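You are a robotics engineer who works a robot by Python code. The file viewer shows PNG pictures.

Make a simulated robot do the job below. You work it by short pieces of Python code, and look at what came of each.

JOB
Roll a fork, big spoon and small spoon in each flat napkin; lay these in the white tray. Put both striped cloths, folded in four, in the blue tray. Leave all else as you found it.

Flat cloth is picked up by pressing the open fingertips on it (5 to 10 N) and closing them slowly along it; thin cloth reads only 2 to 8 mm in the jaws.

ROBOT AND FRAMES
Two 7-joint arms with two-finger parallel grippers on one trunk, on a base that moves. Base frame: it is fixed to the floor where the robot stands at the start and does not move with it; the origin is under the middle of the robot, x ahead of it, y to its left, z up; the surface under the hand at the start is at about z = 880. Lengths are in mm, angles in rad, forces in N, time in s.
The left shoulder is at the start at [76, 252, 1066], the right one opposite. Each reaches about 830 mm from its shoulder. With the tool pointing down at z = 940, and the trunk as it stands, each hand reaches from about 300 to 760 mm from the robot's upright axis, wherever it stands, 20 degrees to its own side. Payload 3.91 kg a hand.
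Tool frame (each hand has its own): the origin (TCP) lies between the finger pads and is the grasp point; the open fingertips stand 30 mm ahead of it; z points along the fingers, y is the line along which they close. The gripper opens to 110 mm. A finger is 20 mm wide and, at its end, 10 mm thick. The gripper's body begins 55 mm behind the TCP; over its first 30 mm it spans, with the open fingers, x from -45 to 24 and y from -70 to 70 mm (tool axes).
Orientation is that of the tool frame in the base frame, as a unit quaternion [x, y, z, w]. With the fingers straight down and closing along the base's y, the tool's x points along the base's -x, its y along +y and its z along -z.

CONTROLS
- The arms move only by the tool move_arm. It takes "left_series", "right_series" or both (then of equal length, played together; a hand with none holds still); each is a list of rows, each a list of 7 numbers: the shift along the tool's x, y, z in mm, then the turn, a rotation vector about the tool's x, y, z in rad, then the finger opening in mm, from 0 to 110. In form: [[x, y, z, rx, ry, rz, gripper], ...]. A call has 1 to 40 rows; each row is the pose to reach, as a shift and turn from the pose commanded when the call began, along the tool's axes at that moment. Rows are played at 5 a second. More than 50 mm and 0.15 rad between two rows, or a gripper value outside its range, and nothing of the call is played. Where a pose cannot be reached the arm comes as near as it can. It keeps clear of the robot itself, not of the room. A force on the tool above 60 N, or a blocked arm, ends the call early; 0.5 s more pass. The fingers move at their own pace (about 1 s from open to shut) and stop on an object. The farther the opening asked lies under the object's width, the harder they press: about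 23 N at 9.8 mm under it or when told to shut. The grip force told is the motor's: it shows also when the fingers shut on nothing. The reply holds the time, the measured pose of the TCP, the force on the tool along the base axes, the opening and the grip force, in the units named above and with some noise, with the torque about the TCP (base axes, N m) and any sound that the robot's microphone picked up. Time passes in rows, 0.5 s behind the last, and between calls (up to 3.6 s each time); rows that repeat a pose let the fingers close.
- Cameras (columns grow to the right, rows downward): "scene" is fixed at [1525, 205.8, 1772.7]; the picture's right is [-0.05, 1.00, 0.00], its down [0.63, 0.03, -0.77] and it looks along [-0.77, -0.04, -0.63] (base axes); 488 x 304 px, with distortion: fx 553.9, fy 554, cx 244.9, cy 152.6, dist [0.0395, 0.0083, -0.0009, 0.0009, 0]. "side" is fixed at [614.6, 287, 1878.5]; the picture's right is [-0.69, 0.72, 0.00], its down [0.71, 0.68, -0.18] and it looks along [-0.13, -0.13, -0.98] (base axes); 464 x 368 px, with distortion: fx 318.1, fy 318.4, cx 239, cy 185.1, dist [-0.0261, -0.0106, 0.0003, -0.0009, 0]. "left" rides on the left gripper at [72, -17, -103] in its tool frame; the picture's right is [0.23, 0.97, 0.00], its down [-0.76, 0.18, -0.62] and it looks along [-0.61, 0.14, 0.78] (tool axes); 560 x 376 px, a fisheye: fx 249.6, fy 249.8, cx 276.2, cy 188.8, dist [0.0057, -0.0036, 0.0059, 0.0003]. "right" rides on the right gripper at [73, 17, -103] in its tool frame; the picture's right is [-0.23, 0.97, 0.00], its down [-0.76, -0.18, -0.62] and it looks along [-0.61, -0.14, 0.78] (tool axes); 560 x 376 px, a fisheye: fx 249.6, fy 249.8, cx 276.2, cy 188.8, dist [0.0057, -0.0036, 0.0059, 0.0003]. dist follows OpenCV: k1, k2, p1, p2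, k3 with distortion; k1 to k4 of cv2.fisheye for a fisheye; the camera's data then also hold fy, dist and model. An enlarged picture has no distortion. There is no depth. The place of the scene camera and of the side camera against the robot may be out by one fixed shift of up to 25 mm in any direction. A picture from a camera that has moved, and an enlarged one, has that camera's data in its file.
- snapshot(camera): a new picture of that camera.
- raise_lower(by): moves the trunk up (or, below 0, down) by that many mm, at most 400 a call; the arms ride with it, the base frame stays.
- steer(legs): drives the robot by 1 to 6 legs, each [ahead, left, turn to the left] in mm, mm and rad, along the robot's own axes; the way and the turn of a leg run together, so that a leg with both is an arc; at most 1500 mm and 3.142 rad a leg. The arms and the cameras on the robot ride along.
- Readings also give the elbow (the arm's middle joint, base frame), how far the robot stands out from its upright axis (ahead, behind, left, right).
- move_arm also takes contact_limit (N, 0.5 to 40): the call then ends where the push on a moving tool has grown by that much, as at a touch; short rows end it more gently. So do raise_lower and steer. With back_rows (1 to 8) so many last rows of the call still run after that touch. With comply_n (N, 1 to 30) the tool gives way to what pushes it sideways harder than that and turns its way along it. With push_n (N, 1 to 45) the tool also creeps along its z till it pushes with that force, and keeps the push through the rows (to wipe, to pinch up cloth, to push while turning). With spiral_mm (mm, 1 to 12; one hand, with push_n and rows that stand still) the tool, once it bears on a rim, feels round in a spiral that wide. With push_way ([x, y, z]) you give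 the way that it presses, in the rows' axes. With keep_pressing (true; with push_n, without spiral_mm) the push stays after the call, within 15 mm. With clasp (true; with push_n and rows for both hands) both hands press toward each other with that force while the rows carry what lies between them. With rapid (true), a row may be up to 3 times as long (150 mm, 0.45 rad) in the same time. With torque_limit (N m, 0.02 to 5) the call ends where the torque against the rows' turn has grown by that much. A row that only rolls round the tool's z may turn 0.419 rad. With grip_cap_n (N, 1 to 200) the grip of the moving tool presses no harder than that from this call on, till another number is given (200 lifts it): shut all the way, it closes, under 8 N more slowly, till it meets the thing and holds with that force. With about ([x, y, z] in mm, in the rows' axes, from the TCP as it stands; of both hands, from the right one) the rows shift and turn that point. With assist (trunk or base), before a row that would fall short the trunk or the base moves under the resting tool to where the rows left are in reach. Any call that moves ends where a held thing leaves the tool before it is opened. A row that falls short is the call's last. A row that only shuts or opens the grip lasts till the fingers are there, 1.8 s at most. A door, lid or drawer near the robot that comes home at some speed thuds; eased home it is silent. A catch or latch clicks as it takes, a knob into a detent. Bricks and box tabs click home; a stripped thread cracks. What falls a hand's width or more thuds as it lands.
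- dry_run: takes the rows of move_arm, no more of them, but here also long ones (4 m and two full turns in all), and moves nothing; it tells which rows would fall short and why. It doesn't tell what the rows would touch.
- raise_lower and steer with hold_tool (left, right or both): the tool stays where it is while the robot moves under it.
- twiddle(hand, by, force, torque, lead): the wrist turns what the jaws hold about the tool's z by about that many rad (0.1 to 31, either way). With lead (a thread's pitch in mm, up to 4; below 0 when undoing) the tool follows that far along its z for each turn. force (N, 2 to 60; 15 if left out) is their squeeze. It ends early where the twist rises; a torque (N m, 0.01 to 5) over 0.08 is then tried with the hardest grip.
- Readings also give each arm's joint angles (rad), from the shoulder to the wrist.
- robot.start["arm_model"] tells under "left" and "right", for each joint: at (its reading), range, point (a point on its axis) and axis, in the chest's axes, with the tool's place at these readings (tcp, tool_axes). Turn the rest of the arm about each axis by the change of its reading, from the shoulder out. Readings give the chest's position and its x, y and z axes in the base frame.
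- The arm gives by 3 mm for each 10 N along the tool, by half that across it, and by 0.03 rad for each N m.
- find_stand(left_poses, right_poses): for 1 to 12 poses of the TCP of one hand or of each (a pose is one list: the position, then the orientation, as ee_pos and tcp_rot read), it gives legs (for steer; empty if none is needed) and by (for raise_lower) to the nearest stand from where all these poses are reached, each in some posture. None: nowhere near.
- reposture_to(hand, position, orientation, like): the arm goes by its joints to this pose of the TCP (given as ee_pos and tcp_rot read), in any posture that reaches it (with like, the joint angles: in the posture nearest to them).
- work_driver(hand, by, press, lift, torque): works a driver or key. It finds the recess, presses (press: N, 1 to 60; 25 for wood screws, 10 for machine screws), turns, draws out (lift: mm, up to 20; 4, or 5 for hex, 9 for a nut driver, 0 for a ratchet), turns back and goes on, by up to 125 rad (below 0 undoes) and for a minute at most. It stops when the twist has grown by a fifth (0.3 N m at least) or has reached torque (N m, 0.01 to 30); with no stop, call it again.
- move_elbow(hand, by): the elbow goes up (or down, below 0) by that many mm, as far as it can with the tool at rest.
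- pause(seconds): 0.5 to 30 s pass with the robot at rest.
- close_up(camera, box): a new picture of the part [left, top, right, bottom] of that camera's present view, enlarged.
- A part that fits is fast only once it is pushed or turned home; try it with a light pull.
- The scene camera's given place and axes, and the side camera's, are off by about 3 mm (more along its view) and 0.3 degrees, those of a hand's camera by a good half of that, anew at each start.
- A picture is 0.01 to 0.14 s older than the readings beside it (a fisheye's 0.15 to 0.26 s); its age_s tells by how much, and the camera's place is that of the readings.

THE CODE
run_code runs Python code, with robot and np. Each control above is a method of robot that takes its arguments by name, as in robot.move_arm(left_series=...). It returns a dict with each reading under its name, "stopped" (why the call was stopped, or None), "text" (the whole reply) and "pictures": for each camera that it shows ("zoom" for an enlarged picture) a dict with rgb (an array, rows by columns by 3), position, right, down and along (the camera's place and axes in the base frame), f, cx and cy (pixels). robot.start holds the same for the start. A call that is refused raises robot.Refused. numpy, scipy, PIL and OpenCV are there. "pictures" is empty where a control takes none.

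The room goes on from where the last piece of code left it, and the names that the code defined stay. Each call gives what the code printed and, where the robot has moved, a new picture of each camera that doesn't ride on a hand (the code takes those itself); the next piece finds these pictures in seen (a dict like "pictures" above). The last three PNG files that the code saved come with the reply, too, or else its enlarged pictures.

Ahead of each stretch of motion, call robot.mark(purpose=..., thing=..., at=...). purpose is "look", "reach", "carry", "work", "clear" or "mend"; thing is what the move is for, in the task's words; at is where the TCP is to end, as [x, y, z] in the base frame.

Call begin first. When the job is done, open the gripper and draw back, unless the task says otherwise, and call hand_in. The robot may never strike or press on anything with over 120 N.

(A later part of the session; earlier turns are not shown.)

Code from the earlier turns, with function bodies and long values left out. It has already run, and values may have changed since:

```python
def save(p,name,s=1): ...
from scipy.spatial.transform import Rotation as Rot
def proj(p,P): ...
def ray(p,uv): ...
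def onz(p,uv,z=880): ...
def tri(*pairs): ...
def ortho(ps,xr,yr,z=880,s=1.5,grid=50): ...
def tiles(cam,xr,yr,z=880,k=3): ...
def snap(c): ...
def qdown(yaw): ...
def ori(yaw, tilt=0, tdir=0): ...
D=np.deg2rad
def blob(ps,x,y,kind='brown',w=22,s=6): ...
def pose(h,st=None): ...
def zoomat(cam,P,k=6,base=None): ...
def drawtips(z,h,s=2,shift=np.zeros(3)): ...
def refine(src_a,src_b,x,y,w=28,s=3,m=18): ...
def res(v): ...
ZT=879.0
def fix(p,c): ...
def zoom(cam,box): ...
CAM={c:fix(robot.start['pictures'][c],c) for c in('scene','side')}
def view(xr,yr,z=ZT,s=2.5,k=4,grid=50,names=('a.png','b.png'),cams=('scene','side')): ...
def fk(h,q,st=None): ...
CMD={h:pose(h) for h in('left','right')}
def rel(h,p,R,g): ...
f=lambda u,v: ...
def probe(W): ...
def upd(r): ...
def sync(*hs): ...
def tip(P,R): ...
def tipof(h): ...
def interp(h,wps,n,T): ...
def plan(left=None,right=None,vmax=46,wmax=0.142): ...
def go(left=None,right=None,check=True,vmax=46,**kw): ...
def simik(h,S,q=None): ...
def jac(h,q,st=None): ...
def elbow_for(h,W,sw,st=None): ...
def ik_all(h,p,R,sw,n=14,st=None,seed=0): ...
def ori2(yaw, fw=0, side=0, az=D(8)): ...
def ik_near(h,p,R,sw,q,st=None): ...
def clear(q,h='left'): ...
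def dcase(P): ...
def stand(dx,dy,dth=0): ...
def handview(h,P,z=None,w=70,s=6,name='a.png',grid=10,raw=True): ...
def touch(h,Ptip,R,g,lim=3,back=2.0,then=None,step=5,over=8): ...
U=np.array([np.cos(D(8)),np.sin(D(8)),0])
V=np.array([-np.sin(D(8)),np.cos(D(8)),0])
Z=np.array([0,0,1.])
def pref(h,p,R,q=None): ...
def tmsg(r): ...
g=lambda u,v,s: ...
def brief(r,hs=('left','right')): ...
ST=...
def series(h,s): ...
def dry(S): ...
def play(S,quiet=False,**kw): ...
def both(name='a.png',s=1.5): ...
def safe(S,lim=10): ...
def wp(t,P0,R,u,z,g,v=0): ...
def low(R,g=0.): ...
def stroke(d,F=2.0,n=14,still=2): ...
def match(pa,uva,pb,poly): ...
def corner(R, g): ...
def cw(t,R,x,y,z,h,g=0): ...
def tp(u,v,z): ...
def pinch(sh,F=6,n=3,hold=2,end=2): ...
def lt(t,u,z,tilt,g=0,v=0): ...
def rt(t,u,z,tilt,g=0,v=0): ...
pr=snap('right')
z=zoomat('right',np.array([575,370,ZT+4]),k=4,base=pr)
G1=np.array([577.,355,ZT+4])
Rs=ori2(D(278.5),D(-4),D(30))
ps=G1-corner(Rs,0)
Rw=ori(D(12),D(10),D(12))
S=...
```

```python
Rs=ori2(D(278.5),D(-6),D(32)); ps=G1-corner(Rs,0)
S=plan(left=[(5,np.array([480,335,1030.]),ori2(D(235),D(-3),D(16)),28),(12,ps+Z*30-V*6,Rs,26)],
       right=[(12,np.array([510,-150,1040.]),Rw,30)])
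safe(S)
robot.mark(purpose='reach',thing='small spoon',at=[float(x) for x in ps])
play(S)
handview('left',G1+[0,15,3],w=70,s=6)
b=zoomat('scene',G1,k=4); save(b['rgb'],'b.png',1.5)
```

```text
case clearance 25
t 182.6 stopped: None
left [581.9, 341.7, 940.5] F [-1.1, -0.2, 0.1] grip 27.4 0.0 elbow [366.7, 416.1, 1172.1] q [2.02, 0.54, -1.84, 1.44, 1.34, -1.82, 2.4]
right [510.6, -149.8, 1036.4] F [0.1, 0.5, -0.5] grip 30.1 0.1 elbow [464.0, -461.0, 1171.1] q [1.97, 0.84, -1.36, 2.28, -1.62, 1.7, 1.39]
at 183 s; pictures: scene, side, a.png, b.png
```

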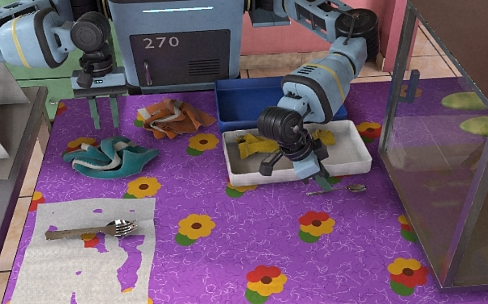

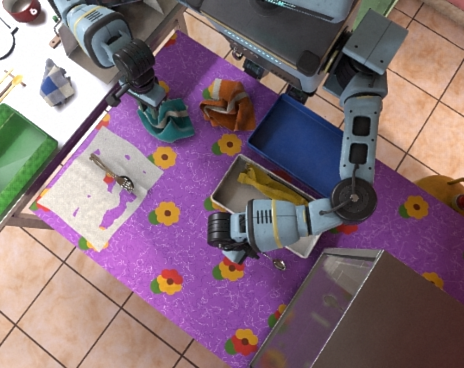

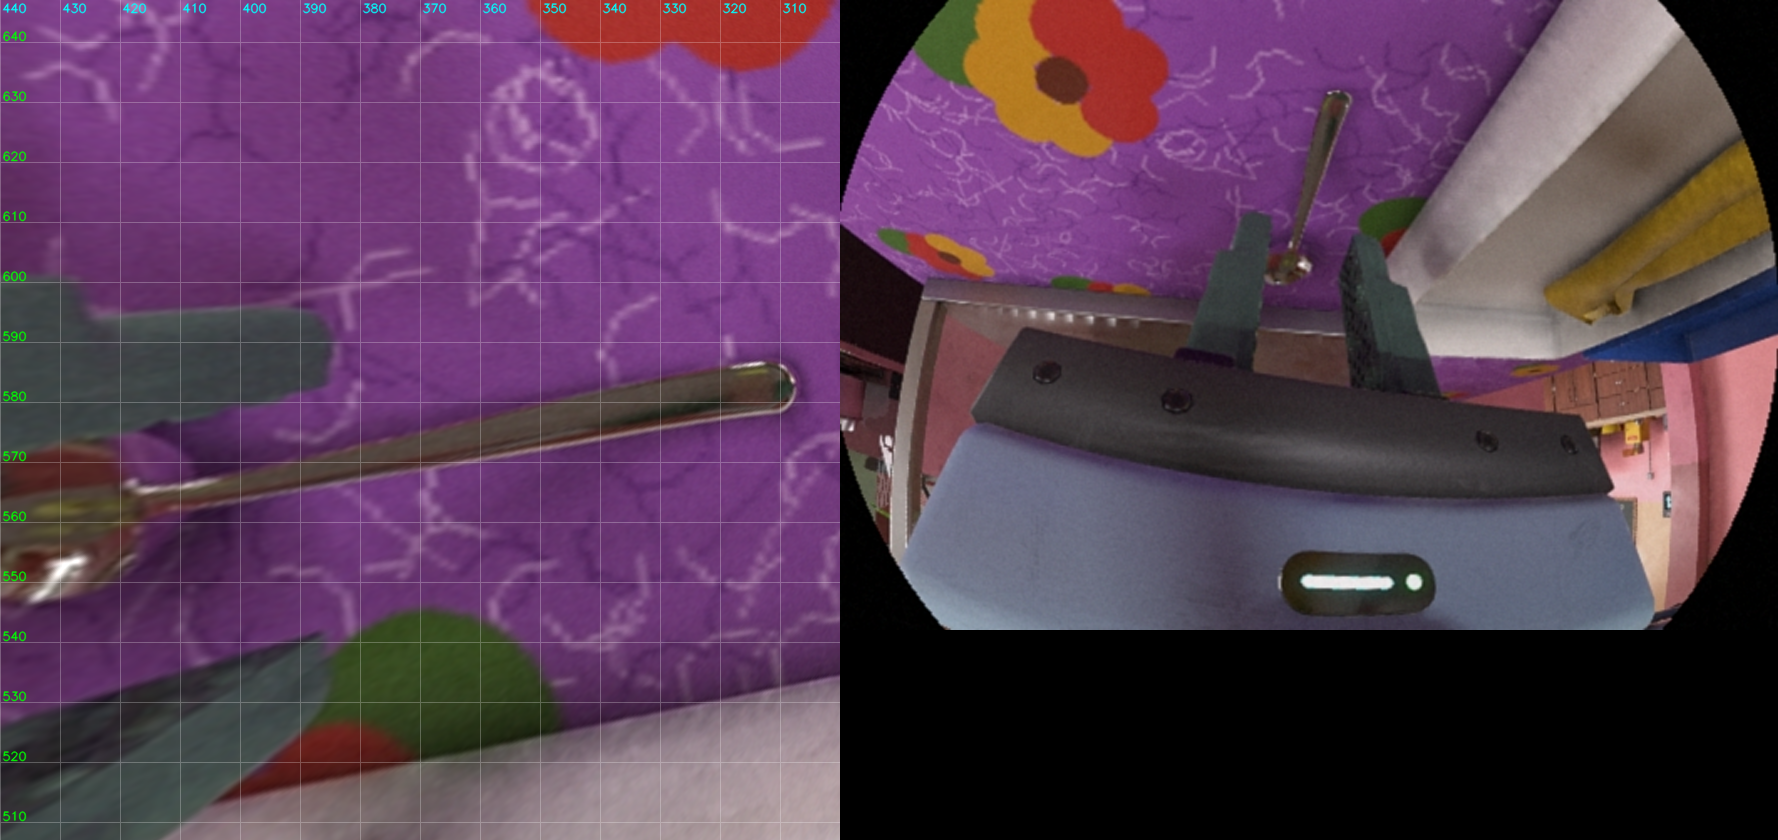

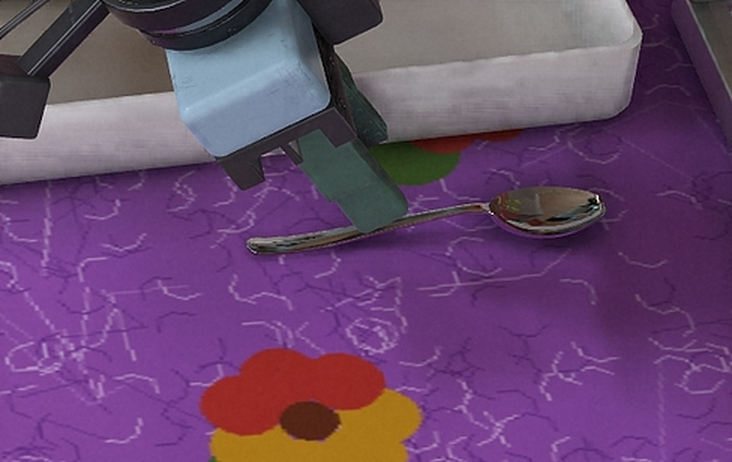

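```python
G1=np.array([575.5,357,ZT+6]); ps=G1-corner(Rs,0)
robot.mark(purpose='reach',thing='small spoon',at=[float(x) for x in ps])
r=touch('left',ps+Rs.apply([0,0,30]),Rs,22,lim=3,back=1.0,then=0,step=6,over=8)
print((pose('left')[0]+corner(Rs,0)).round(1))
b=zoomat('scene',G1,k=5); save(b['rgb'],'b.png',1.5); save(snap('left')['rgb'],'a.png',1.5)
```

```text
t 185.4 stopped: None
left [579.9, 349.3, 915.0] F [-0.9, 0.2, -0.1] grip 6.1 23.1 elbow [364.8, 416.9, 1161.9] q [1.99, 0.55, -1.87, 1.43, 1.32, -1.76, 2.4]
   MSG ['a touch in row 7; it went on from row 8']
tip [575.  364.7 889.7]
[575.7 357.1 884.9]
at 185 s; pictures: scene, side, b.png, a.png
```

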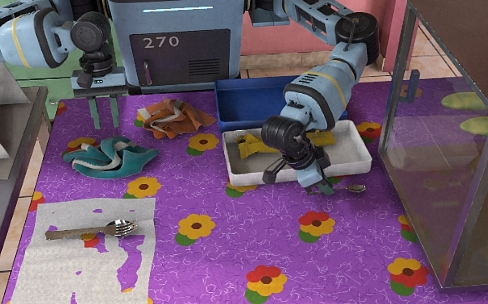

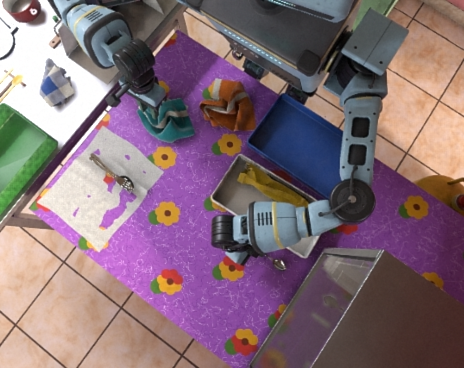

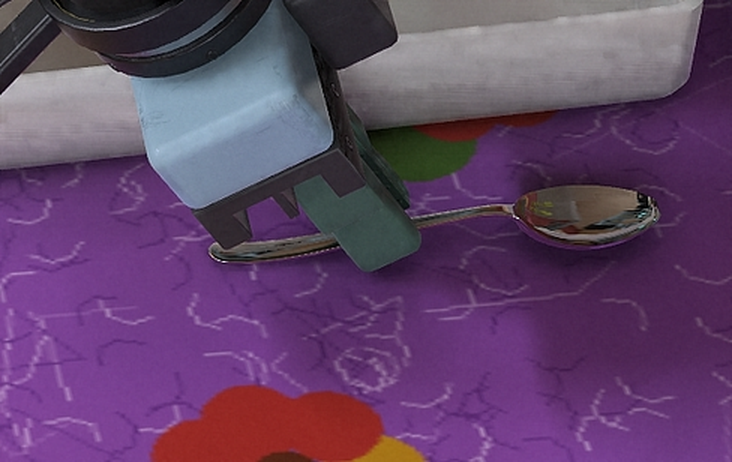

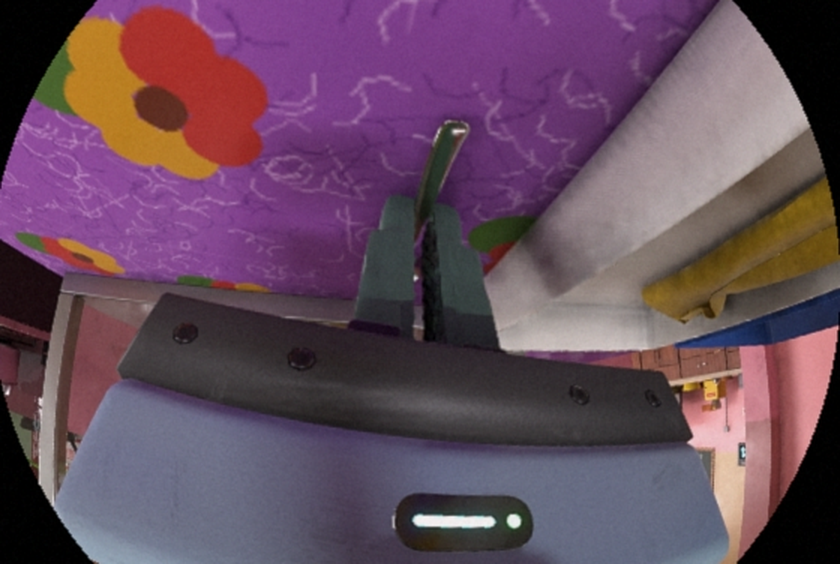

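```python
p0=pose('left')[0]; rz=lambda a:Rot.from_rotvec([0,0,D(a)])
Gh=lambda P,R:np.asarray(P,float)-corner(R,0)
def cw(t,P,a): R=rz(a)*Rs; return (t,Gh(P,R),R,0)
S=plan(left=[cw(2,(576,352,925),0),cw(6,(570,290,985),-35),cw(12,(590,190,1000),-100),cw(19,(650,30,975),-170)])
print(len(S['left'])); safe(S)
for q,e,err in simik('left',S['left'])[::3]: print(q.round(2),e.round(),round(clear(q)),round(err,3))
print(ST['robot x, y, heading'])
```

```text
32
case clearance 26
[ 2.    0.55 -1.87  1.43  1.33 -1.77  2.4 ] [ 365.  418. 1165.] 26 0.0
[ 2.06  0.56 -1.84  1.47  1.37 -1.84  2.39] [ 363.  419. 1185.] 26 0.0
[ 2.13  0.57 -1.83  1.63  1.34 -1.84  2.28] [ 359.  423. 1206.] 27 0.0
[ 2.19  0.59 -1.82  1.81  1.28 -1.78  2.09] [ 353.  426. 1222.] 29 0.0
[ 2.21  0.6  -1.81  1.92  1.22 -1.68  1.89] [ 349.  430. 1229.] 30 0.0
[ 2.23  0.63 -1.8   2.    1.16 -1.54  1.64] [ 342.  437. 1232.] 32 0.0
[ 2.23  0.65 -1.79  2.04  1.14 -1.38  1.36] [ 337.  443. 1231.] 33 0.0
[ 2.21  0.65 -1.78  2.02  1.17 -1.2   1.04] [ 339.  441. 1227.] 32 0.0
[ 2.16  0.58 -1.76  1.89  1.31 -1.    0.57] [ 356.  424. 1217.] 28 0.0
[ 2.1   0.46 -1.72  1.68  1.55 -0.91  0.03] [ 381.  392. 1201.] 39 0.0
[ 2.04  0.37 -1.66  1.52  1.7  -0.94 -0.32] [ 397.  365. 1185.] 59 0.0
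[85.5, -36.1, 0.178]
at 185 s; pictures: scene, side
```

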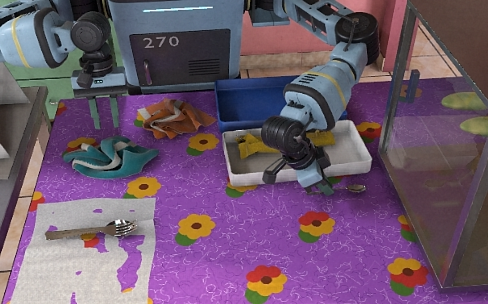

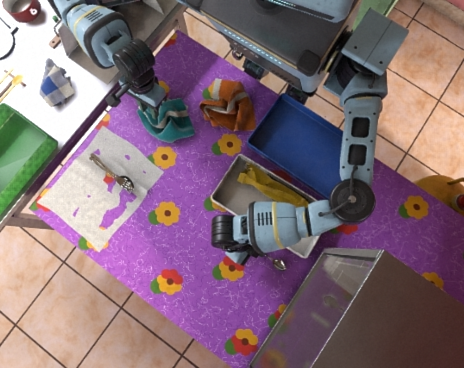

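```python
S=plan(left=[cw(2,(576,352,925),-2),cw(7,(570,290,985),-38),cw(15,(590,180,1000),-100),cw(24,(650,30,965),-168)])
print(len(S['left'])); safe(S)
robot.mark(purpose='carry',thing='small spoon',at=[700.,-150.,915.])
play(S)
r=upd(robot.steer(legs=[[-7.9,-1.6,-0.195]])); sync(); brief(r); print(ST['robot x, y, heading'])
print((pose('left')[0]+corner(pose('left')[1],0)).round(1))
save(snap('left')['rgb'],'a.png',1.5)
```

```text
30
case clearance 26
t 191.7 stopped: None
left [644.3, 36.8, 995.0] F [-0.5, -0.1, 0.5] grip 6.1 22.4 elbow [398.0, 362.9, 1180.1] q [2.02, 0.36, -1.68, 1.52, 1.66, -0.92, -0.27]
t 193.1 stopped: None
left [641.0, -72.3, 995.1] F [-0.5, 0.0, 0.4] grip 6.1 22.7 elbow [461.1, 295.1, 1179.8] q [2.02, 0.36, -1.68, 1.52, 1.66, -0.92, -0.27]
right [474.7, -230.4, 1036.4] F [0.2, 0.0, -0.4] grip 30.1 0.0 elbow [370.0, -527.2, 1172.0] q [1.96, 0.84, -1.36, 2.28, -1.62, 1.7, 1.39]
[78.6, -41.5, -0.013]
[645.6 -80.  965.1]
at 193 s; pictures: scene, side, a.png
```

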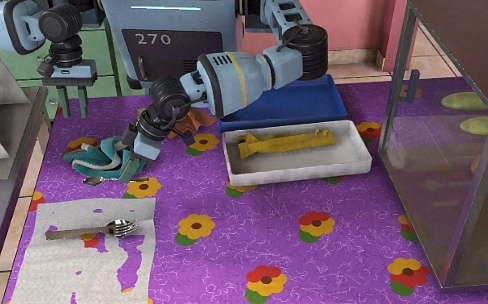

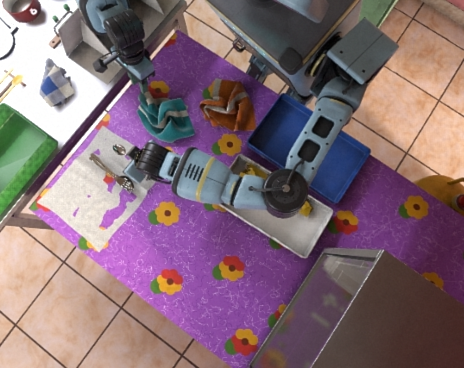

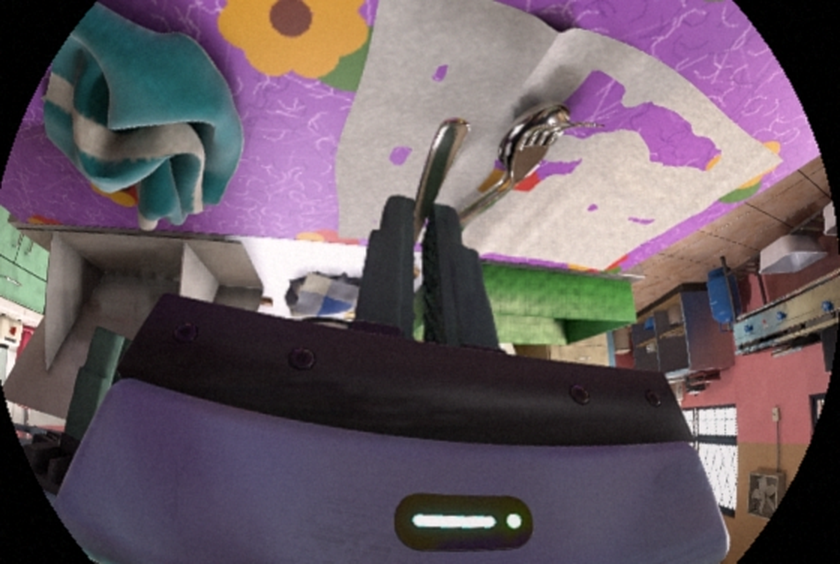

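```python
pl=snap('left'); z=zoomat('left',np.array([700,-130,ZT+4]),k=2.5,base=pl)
save(ortho([pl,z],(600,780),(-280,-20),z=ZT,s=4,grid=20),'a.png')
Rp=rz(-180.5)*Rs
for P_ in[(701,-158,ZT+6),(701,-150,ZT+6)]:
    p=Gh(P_,Rp); print(dry(plan(left=[(8,p,Rp,0)]))[:300], pref('left',p,Rp))
```

```text
every row is in reach [ 2.04019557 -0.05095345 -2.07641215  0.93961735  2.23503781 -0.68855255
 -0.72046683]
every row is in reach [ 2.04598007 -0.02675132 -2.07730625  0.9684853   2.22909649 -0.68178374
 -0.71899151]
at 193 s; pictures: scene, side, a.png
```

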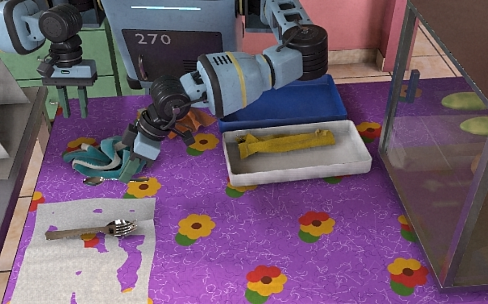

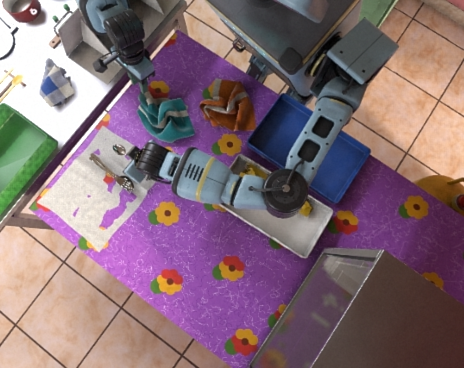

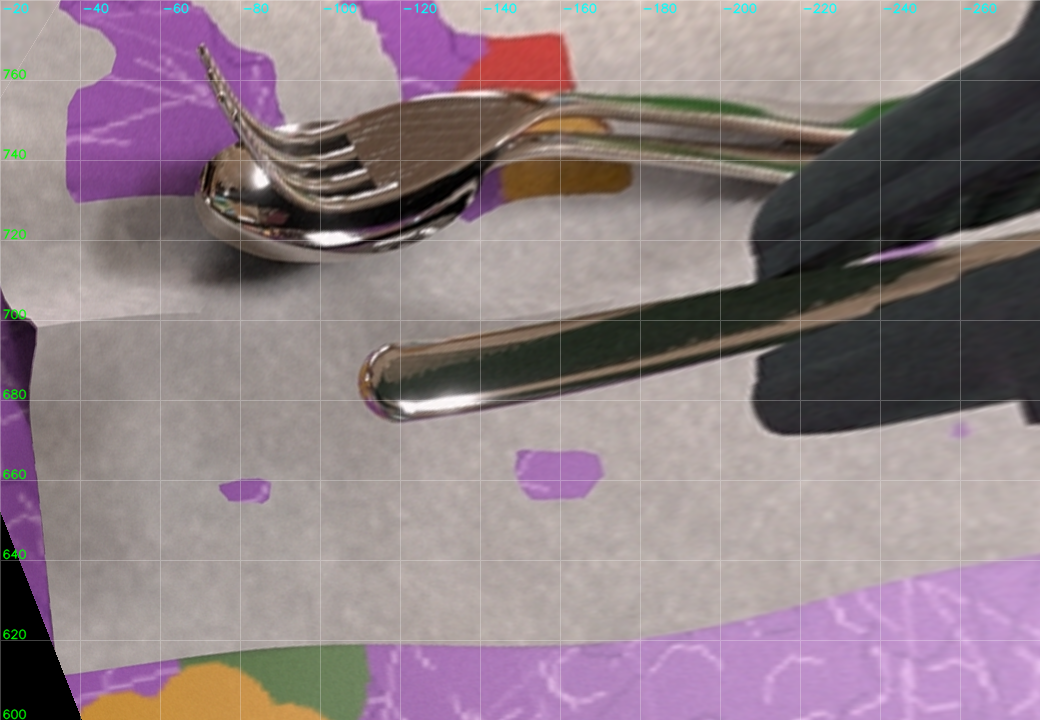

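```python
Pp=np.array([704.5,-158,ZT+6]); pp=Gh(Pp,Rp)
robot.mark(purpose='carry',thing='small spoon',at=[float(x) for x in pp])
S=plan(left=[(3,pp+Z*45+[-14,12,0],Rp,0),(6,pp+Z*10,Rp,0)]); safe(S); play(S)
r=touch('left',pp+Rp.apply([0,0,30]),Rp,0,lim=2.5,back=1.5,then=14,step=5,over=8)
print((pose('left')[0]+corner(Rp,0)).round(1))
b=zoomat('scene',Pp,k=4); save(b['rgb'],'b.png',1.7); save(snap('left')['rgb'],'a.png',1.5)
```

```text
case clearance 147
t 194.8 stopped: None
left [700.3, -150.2, 924.9] F [-0.6, -0.4, 0.5] grip 6.1 23.0 elbow [468.0, 175.9, 1126.0] q [1.86, 0.0, -1.64, 0.92, 1.74, -0.92, -0.61]
t 196.9 stopped: None
left [700.0, -149.2, 917.2] F [-0.7, -0.2, 0.6] grip 14.0 0.1 elbow [467.0, 175.8, 1121.0] q [1.84, 0.0, -1.63, 0.92, 1.73, -0.91, -0.62]
   MSG ['a touch in row 4; it went on from row 5']
tip [ 704.6 -164.7  891.9]
[ 704.1 -157.   887.1]
at 197 s; pictures: scene, side, b.png, a.png
```

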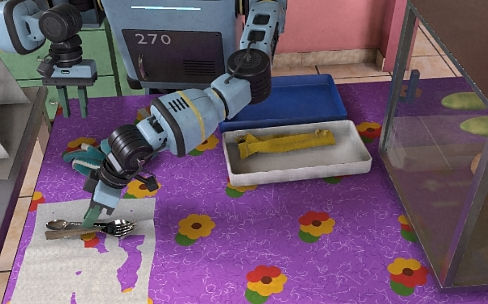

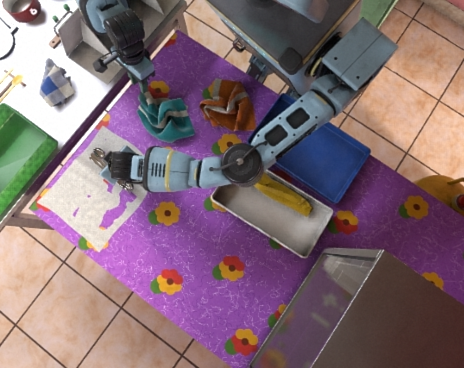

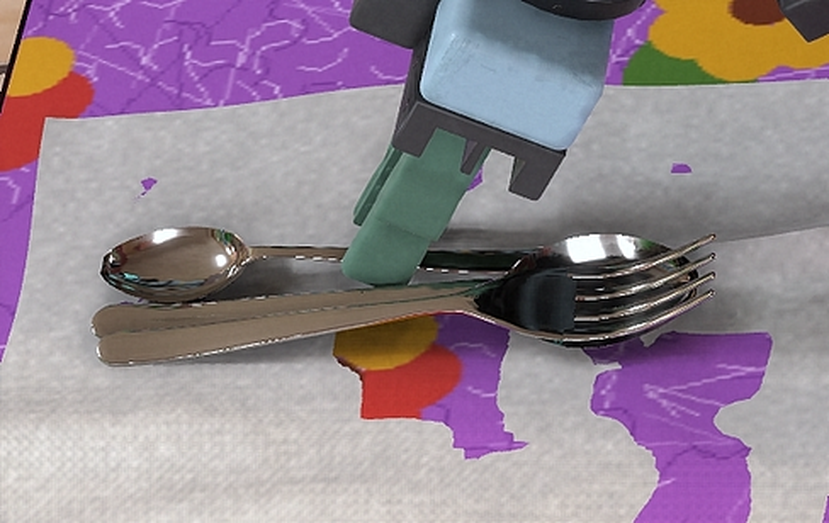

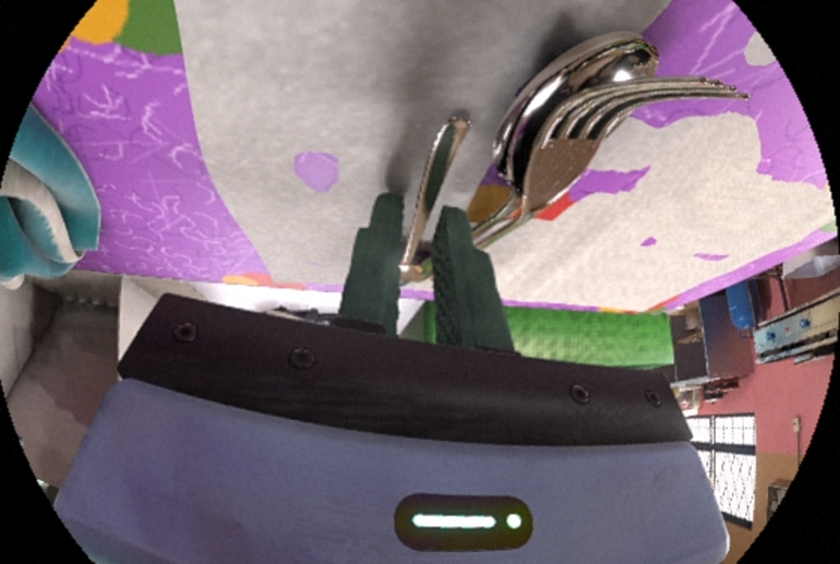

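```python
Rn=ori(D(8),D(20),D(8))
NL=np.array([610,-37,ZT])+U*10-V*22; NR=np.array([640,-299,ZT])+U*9+V*22
print(NL,NR,corner(Rn,0))
p0=pose('left')[0]
S=plan(left=[(2,p0+Z*22+V*5,Rp,14),(5,p0+Z*55+V*35-U*20,rz(-18)*ori2(D(98),D(10),D(-24)),22),(14,Gh(NL+[3,0,30],Rn),Rn,30)],
       right=[(4,CMD['right'][0]+[25,-8,-3],CMD['right'][1],30),(14,Gh(NR+[0,0,24],Rn),Rn,30)])
print(len(S['left'])); safe(S)
robot.mark(purpose='reach',thing='white napkin',at=[float(x) for x in Gh(NL,Rn)])
play(S)
handview('left',NL,w=60,s=5,name='a.png'); handview('right',NR,w=60,s=5,name='b.png')
b=zoomat('scene',np.array([660,-170,ZT]),k=3); save(b['rgb'],'c.png',1.7)
```

```text
[622.96448891 -57.3941665  879.        ] [ 645.8506044  -275.96154458  879.        ] [  1.78582043   0.25098069 -31.26895991]
21
case clearance 209
t 201.3 stopped: stopped in row 14 (right hand): the arm was blocked (upper arm on something outside); the commanded pose is now the measured one
left [652.5, -88.9, 962.0] F [-0.5, -0.3, 0.1] grip 24.1 0.0 elbow [472.0, 212.8, 1180.9] q [2.03, 0.11, -1.72, 1.24, 1.64, -1.21, -1.16]
right [570.5, -256.6, 997.7] F [0.2, 0.3, -0.4] grip 30.1 0.1 elbow [370.0, -527.0, 1160.2] q [1.93, 0.85, -1.47, 2.01, -1.8, 1.52, 1.08]
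   MSG ['the right forearm leant on something, up to 35 N', 'hardest press of base, trunk or arm so far', 'stops so far', 'stopped in row 14 (right hand)']
at 201 s; hardest press of base, trunk or arm so far: 68 N; pictures: scene, side, a.png, b.png, c.png
```

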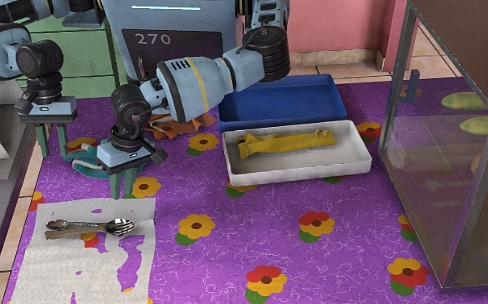

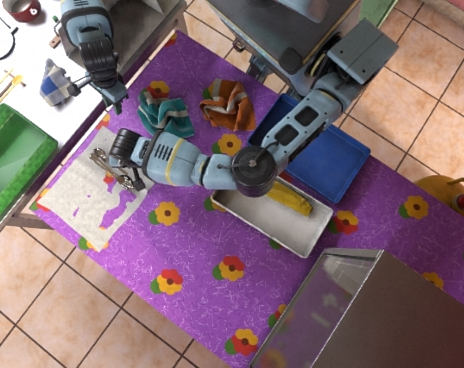

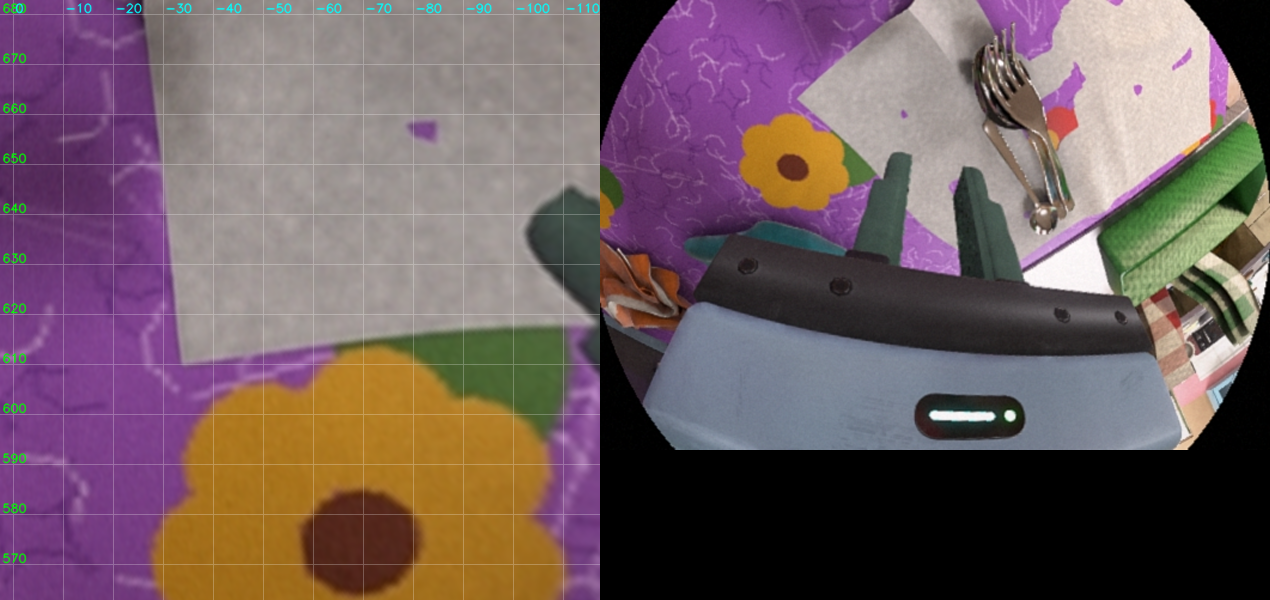

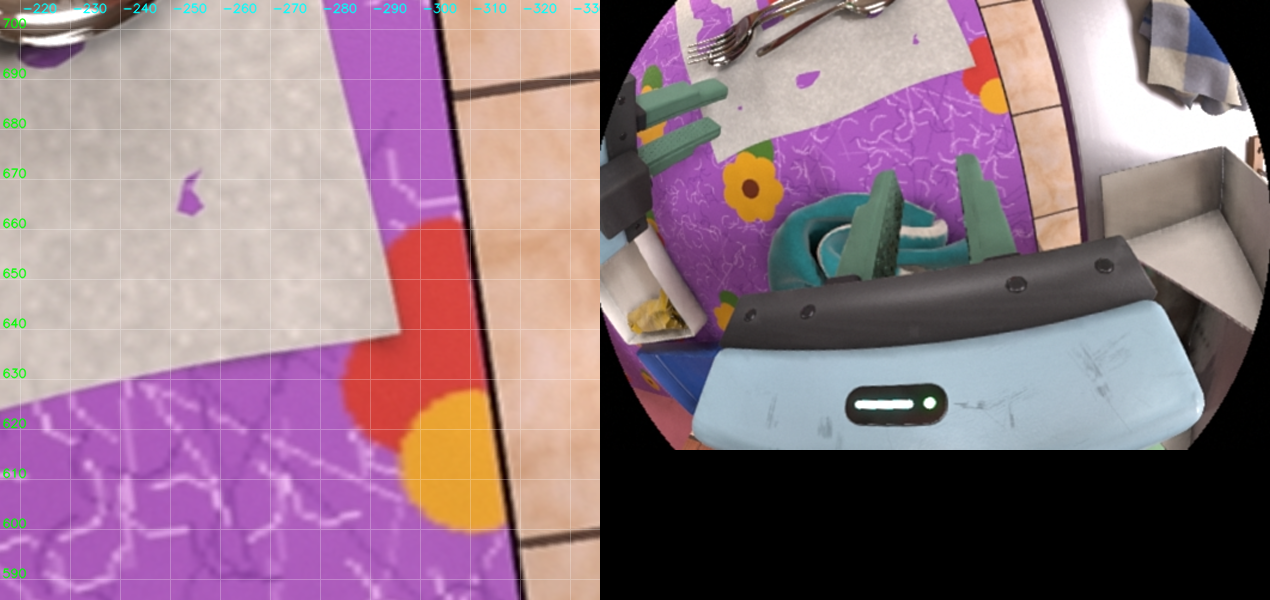

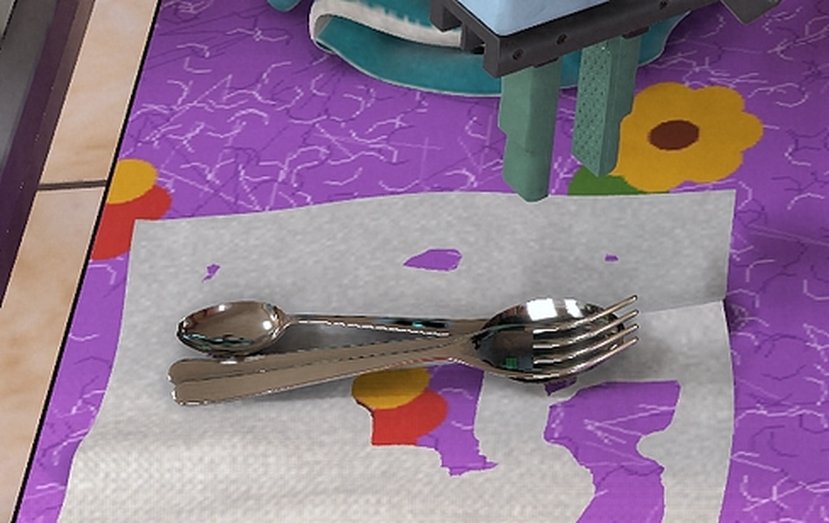

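```python
print(ST['text'] if 'text' in ST else '')
s0=robot.start['pictures']; print(s0.keys())
cur=snap('side')
A=s0['side']['rgb'][0:150,0:200]; B=cur['rgb'][0:150,0:200]
save(np.hstack([A,B]),'a.png',4)
z=zoom('side',[10,0,170,127]); save(z['rgb'],'b.png',2)
z2=zoom('scene',[0,0,200,125]); z3=zoom('scene',[0,70,200,195]); save(np.vstack([z2['rgb'],z3['rgb']]),'c.png',1.6)
```

```text
time_s: 201.3
left_ee_pos: [652.5, -88.9, 962.0]
left_tcp_rot: [0.906, 0.407, 0.015, 0.117]
left_wrist_force: [-0.5, -0.3, 0.1]
left_torque: [0.04, -0.06, 0.01]
left_grip_width: 24.1
left_grasp_force: 0.0
left_joint angles: [2.026, 0.11, -1.721, 1.236, 1.637, -1.213, -1.161]
left_elbow: [472.0, 212.8, 1180.9]
right_ee_pos: [570.5, -256.6, 997.7]
right_tcp_rot: [0.991, 0.034, 0.128, -0.003]
right_wrist_force: [0.2, 0.3, -0.4]
right_torque: [-0.09, 0.01, -0.03]
right_grip_width: 30.1
right_grasp_force: 0.1
right_joint angles: [1.929, 0.846, -1.471, 2.014, -1.803, 1.522, 1.079]
right_elbow: [370.0, -527.0, 1160.2]
left joints allow a turn about the tool's z of: [1.745, -4.189]
right joints allow a turn about the tool's z of: [1.92, -4.014]
the right forearm leant on something, up to 35 N
trunk travel left (down, up): [-430.0, 84.0]
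robot x, y, heading: [78.6, -41.5, -0.013]
stands out: [620.0, 280.0, 330.0, 550.0]
chest position: [116.2, -41.4, 1177.7]
chest axes: [[0.9174, -0.0135, -0.3976], [0.0147, 0.9999, 0.0001], [0.3976, -0.0059, 0.9175]]
hardest press of base, trunk or arm so far: 68 N
stops so far: 1
stopped in row 14 (right hand): the arm was blocked (upper arm on something outside); the commanded pose is now the measured one
dict_keys(['scene', 'right', 'left', 'side'])
at 201 s; hardest press of base, trunk or arm so far: 68 N; pictures: a.png, b.png, c.png
```

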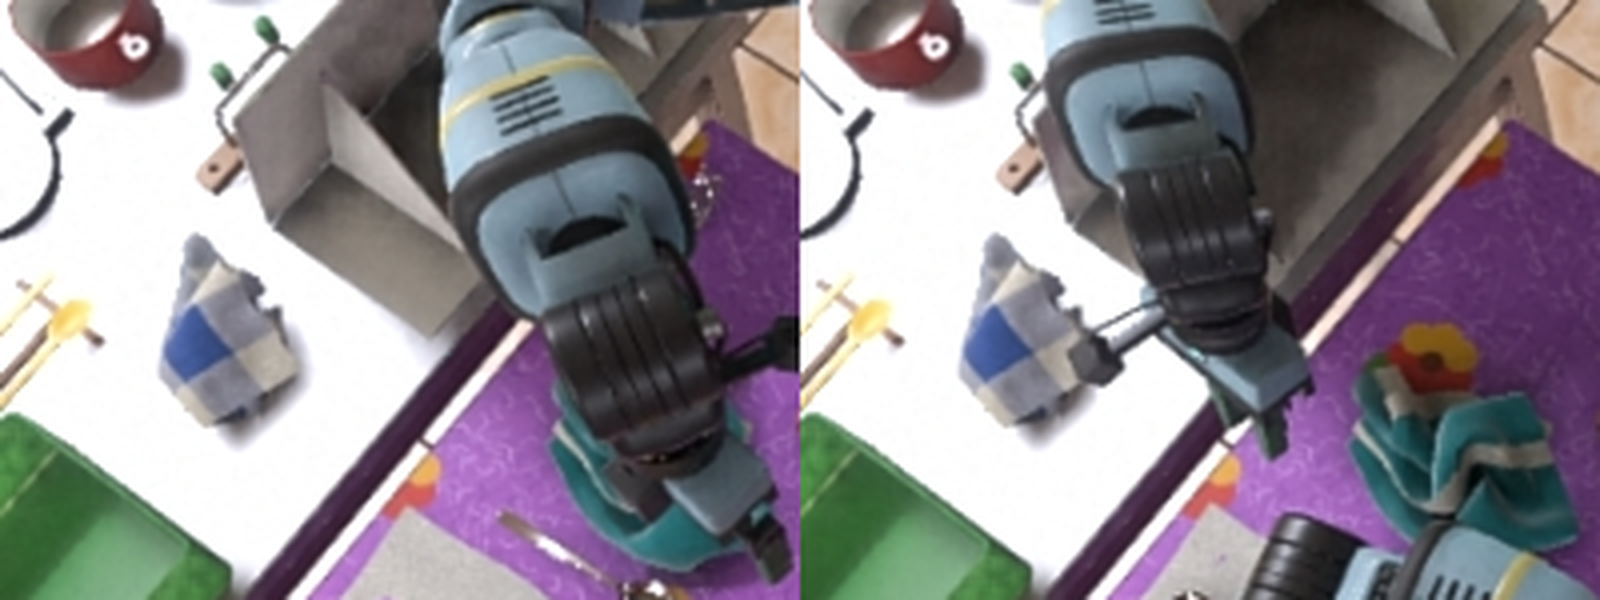

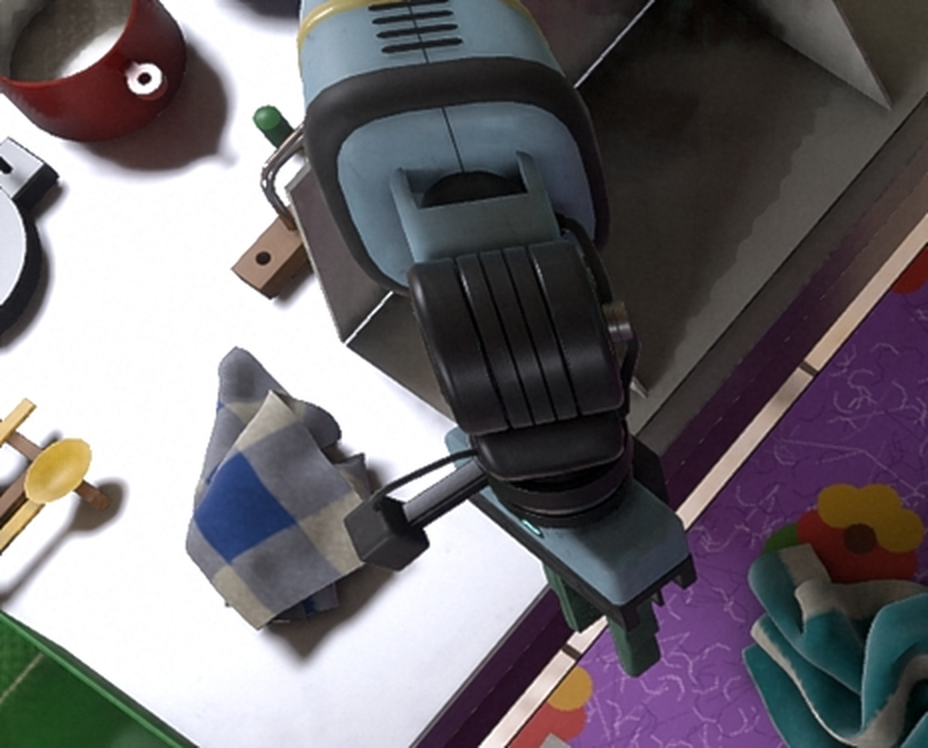

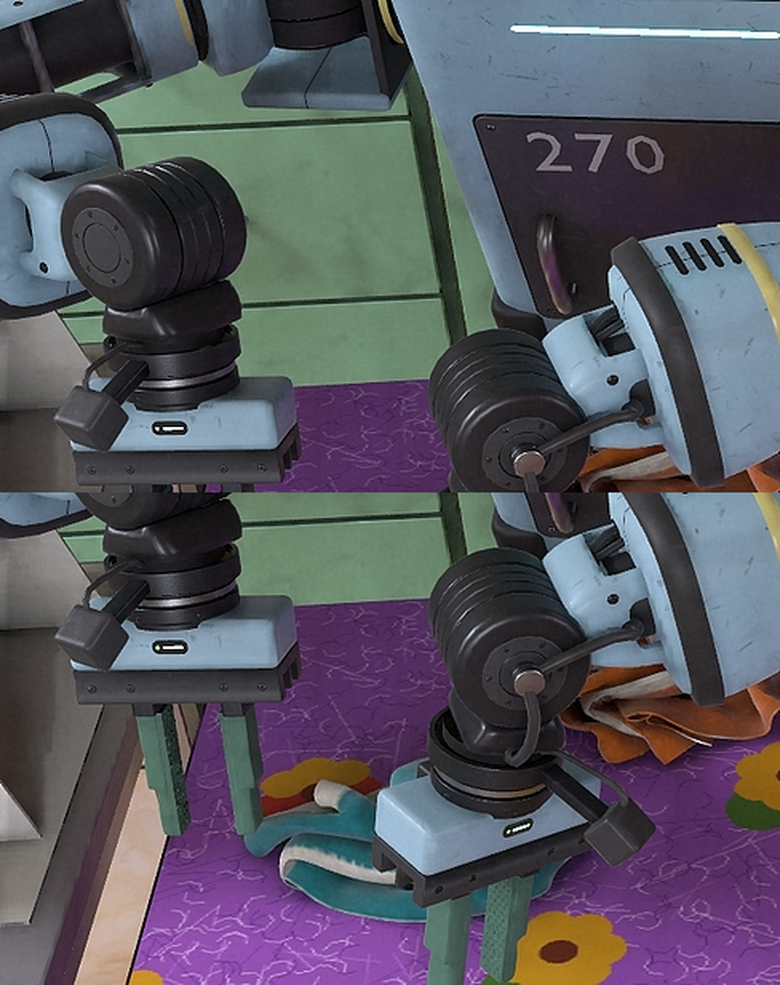

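```python
b0=onz(z,g(343,343,2),848); print('foot corner',b0.round())
for h in range(1000,1200,20):
    print(h,onz(z,g(287,187,2),h).round())
sd=CAM['side']
print('inner foot line', onz(z,g(655,2,2),848).round(), onz(z,g(575,88,2),848).round())
print('start top edge',[onz(sd,g(u,v,4),1090).round() for u,v in[(234,127),(290,62),(335,10)]])
pr=snap('right'); zz=zoom('right',[380,60,560,260]); save(zz['rgb'],'a.png',2)
```

```text
foot corner [ 558. -610.  848.]
1000 [ 525. -571. 1000.]
1020 [ 527. -551. 1020.]
1040 [ 529. -532. 1040.]
1060 [ 531. -512. 1060.]
1080 [ 533. -492. 1080.]
1100 [ 535. -472. 1100.]
1120 [ 537. -452. 1120.]
1140 [ 539. -433. 1140.]
1160 [ 541. -413. 1160.]
1180 [ 543. -393. 1180.]
inner foot line [ 252. -651.  848.] [ 332. -641.  848.]
start top edge [array([ 537., -476., 1090.]), array([ 476., -488., 1090.]), array([ 426., -497., 1090.])]
at 201 s; hardest press of base, trunk or arm so far: 68 N; pictures: a.png
```

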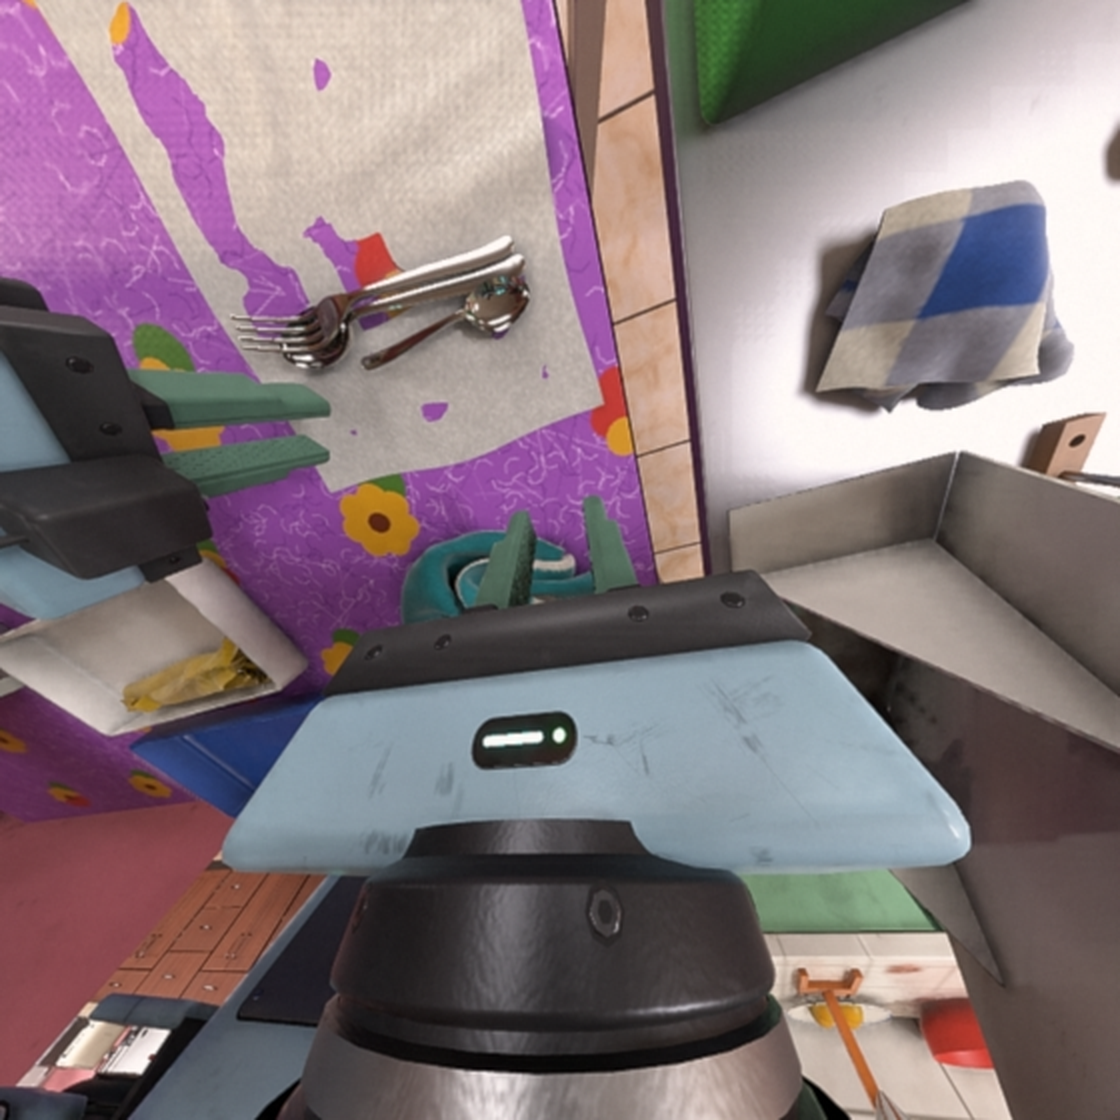

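```python
E=np.array(ST['right_elbow'])
pl=snap('left')
for n,p in(('left',pl),('right',pr),('scene',CAM['scene']),('side',CAM['side'])):
    d=E-p['position']; print(n,proj(p,E).round(),np.degrees(np.arccos(d@p['along']/np.linalg.norm(d))).round())
save(np.hstack([pl['rgb'],pr['rgb']]),'a.png',1.5)
z1=zoom('left',[380,230,520,376]); save(z1['rgb'],'b.png',2); print(z1['f'],z1['rgb'].shape,proj(z1,E))
z2=zoom('right',[400,230,540,376]); save(z2['rgb'],'c.png',2); print(z2['f'],proj(z2,E))
```

```text
left [274. 430.] 55.0
right [597. 423.] 85.0
scene [-51.  32.] 30.0
side [ 80. -36.] 41.0
284.6 (560, 560, 3) [-54.54559025 353.8197135 ]
285.3 [2833.60715262 2058.50359427]
at 201 s; hardest press of base, trunk or arm so far: 68 N; pictures: a.png, b.png, c.png
```

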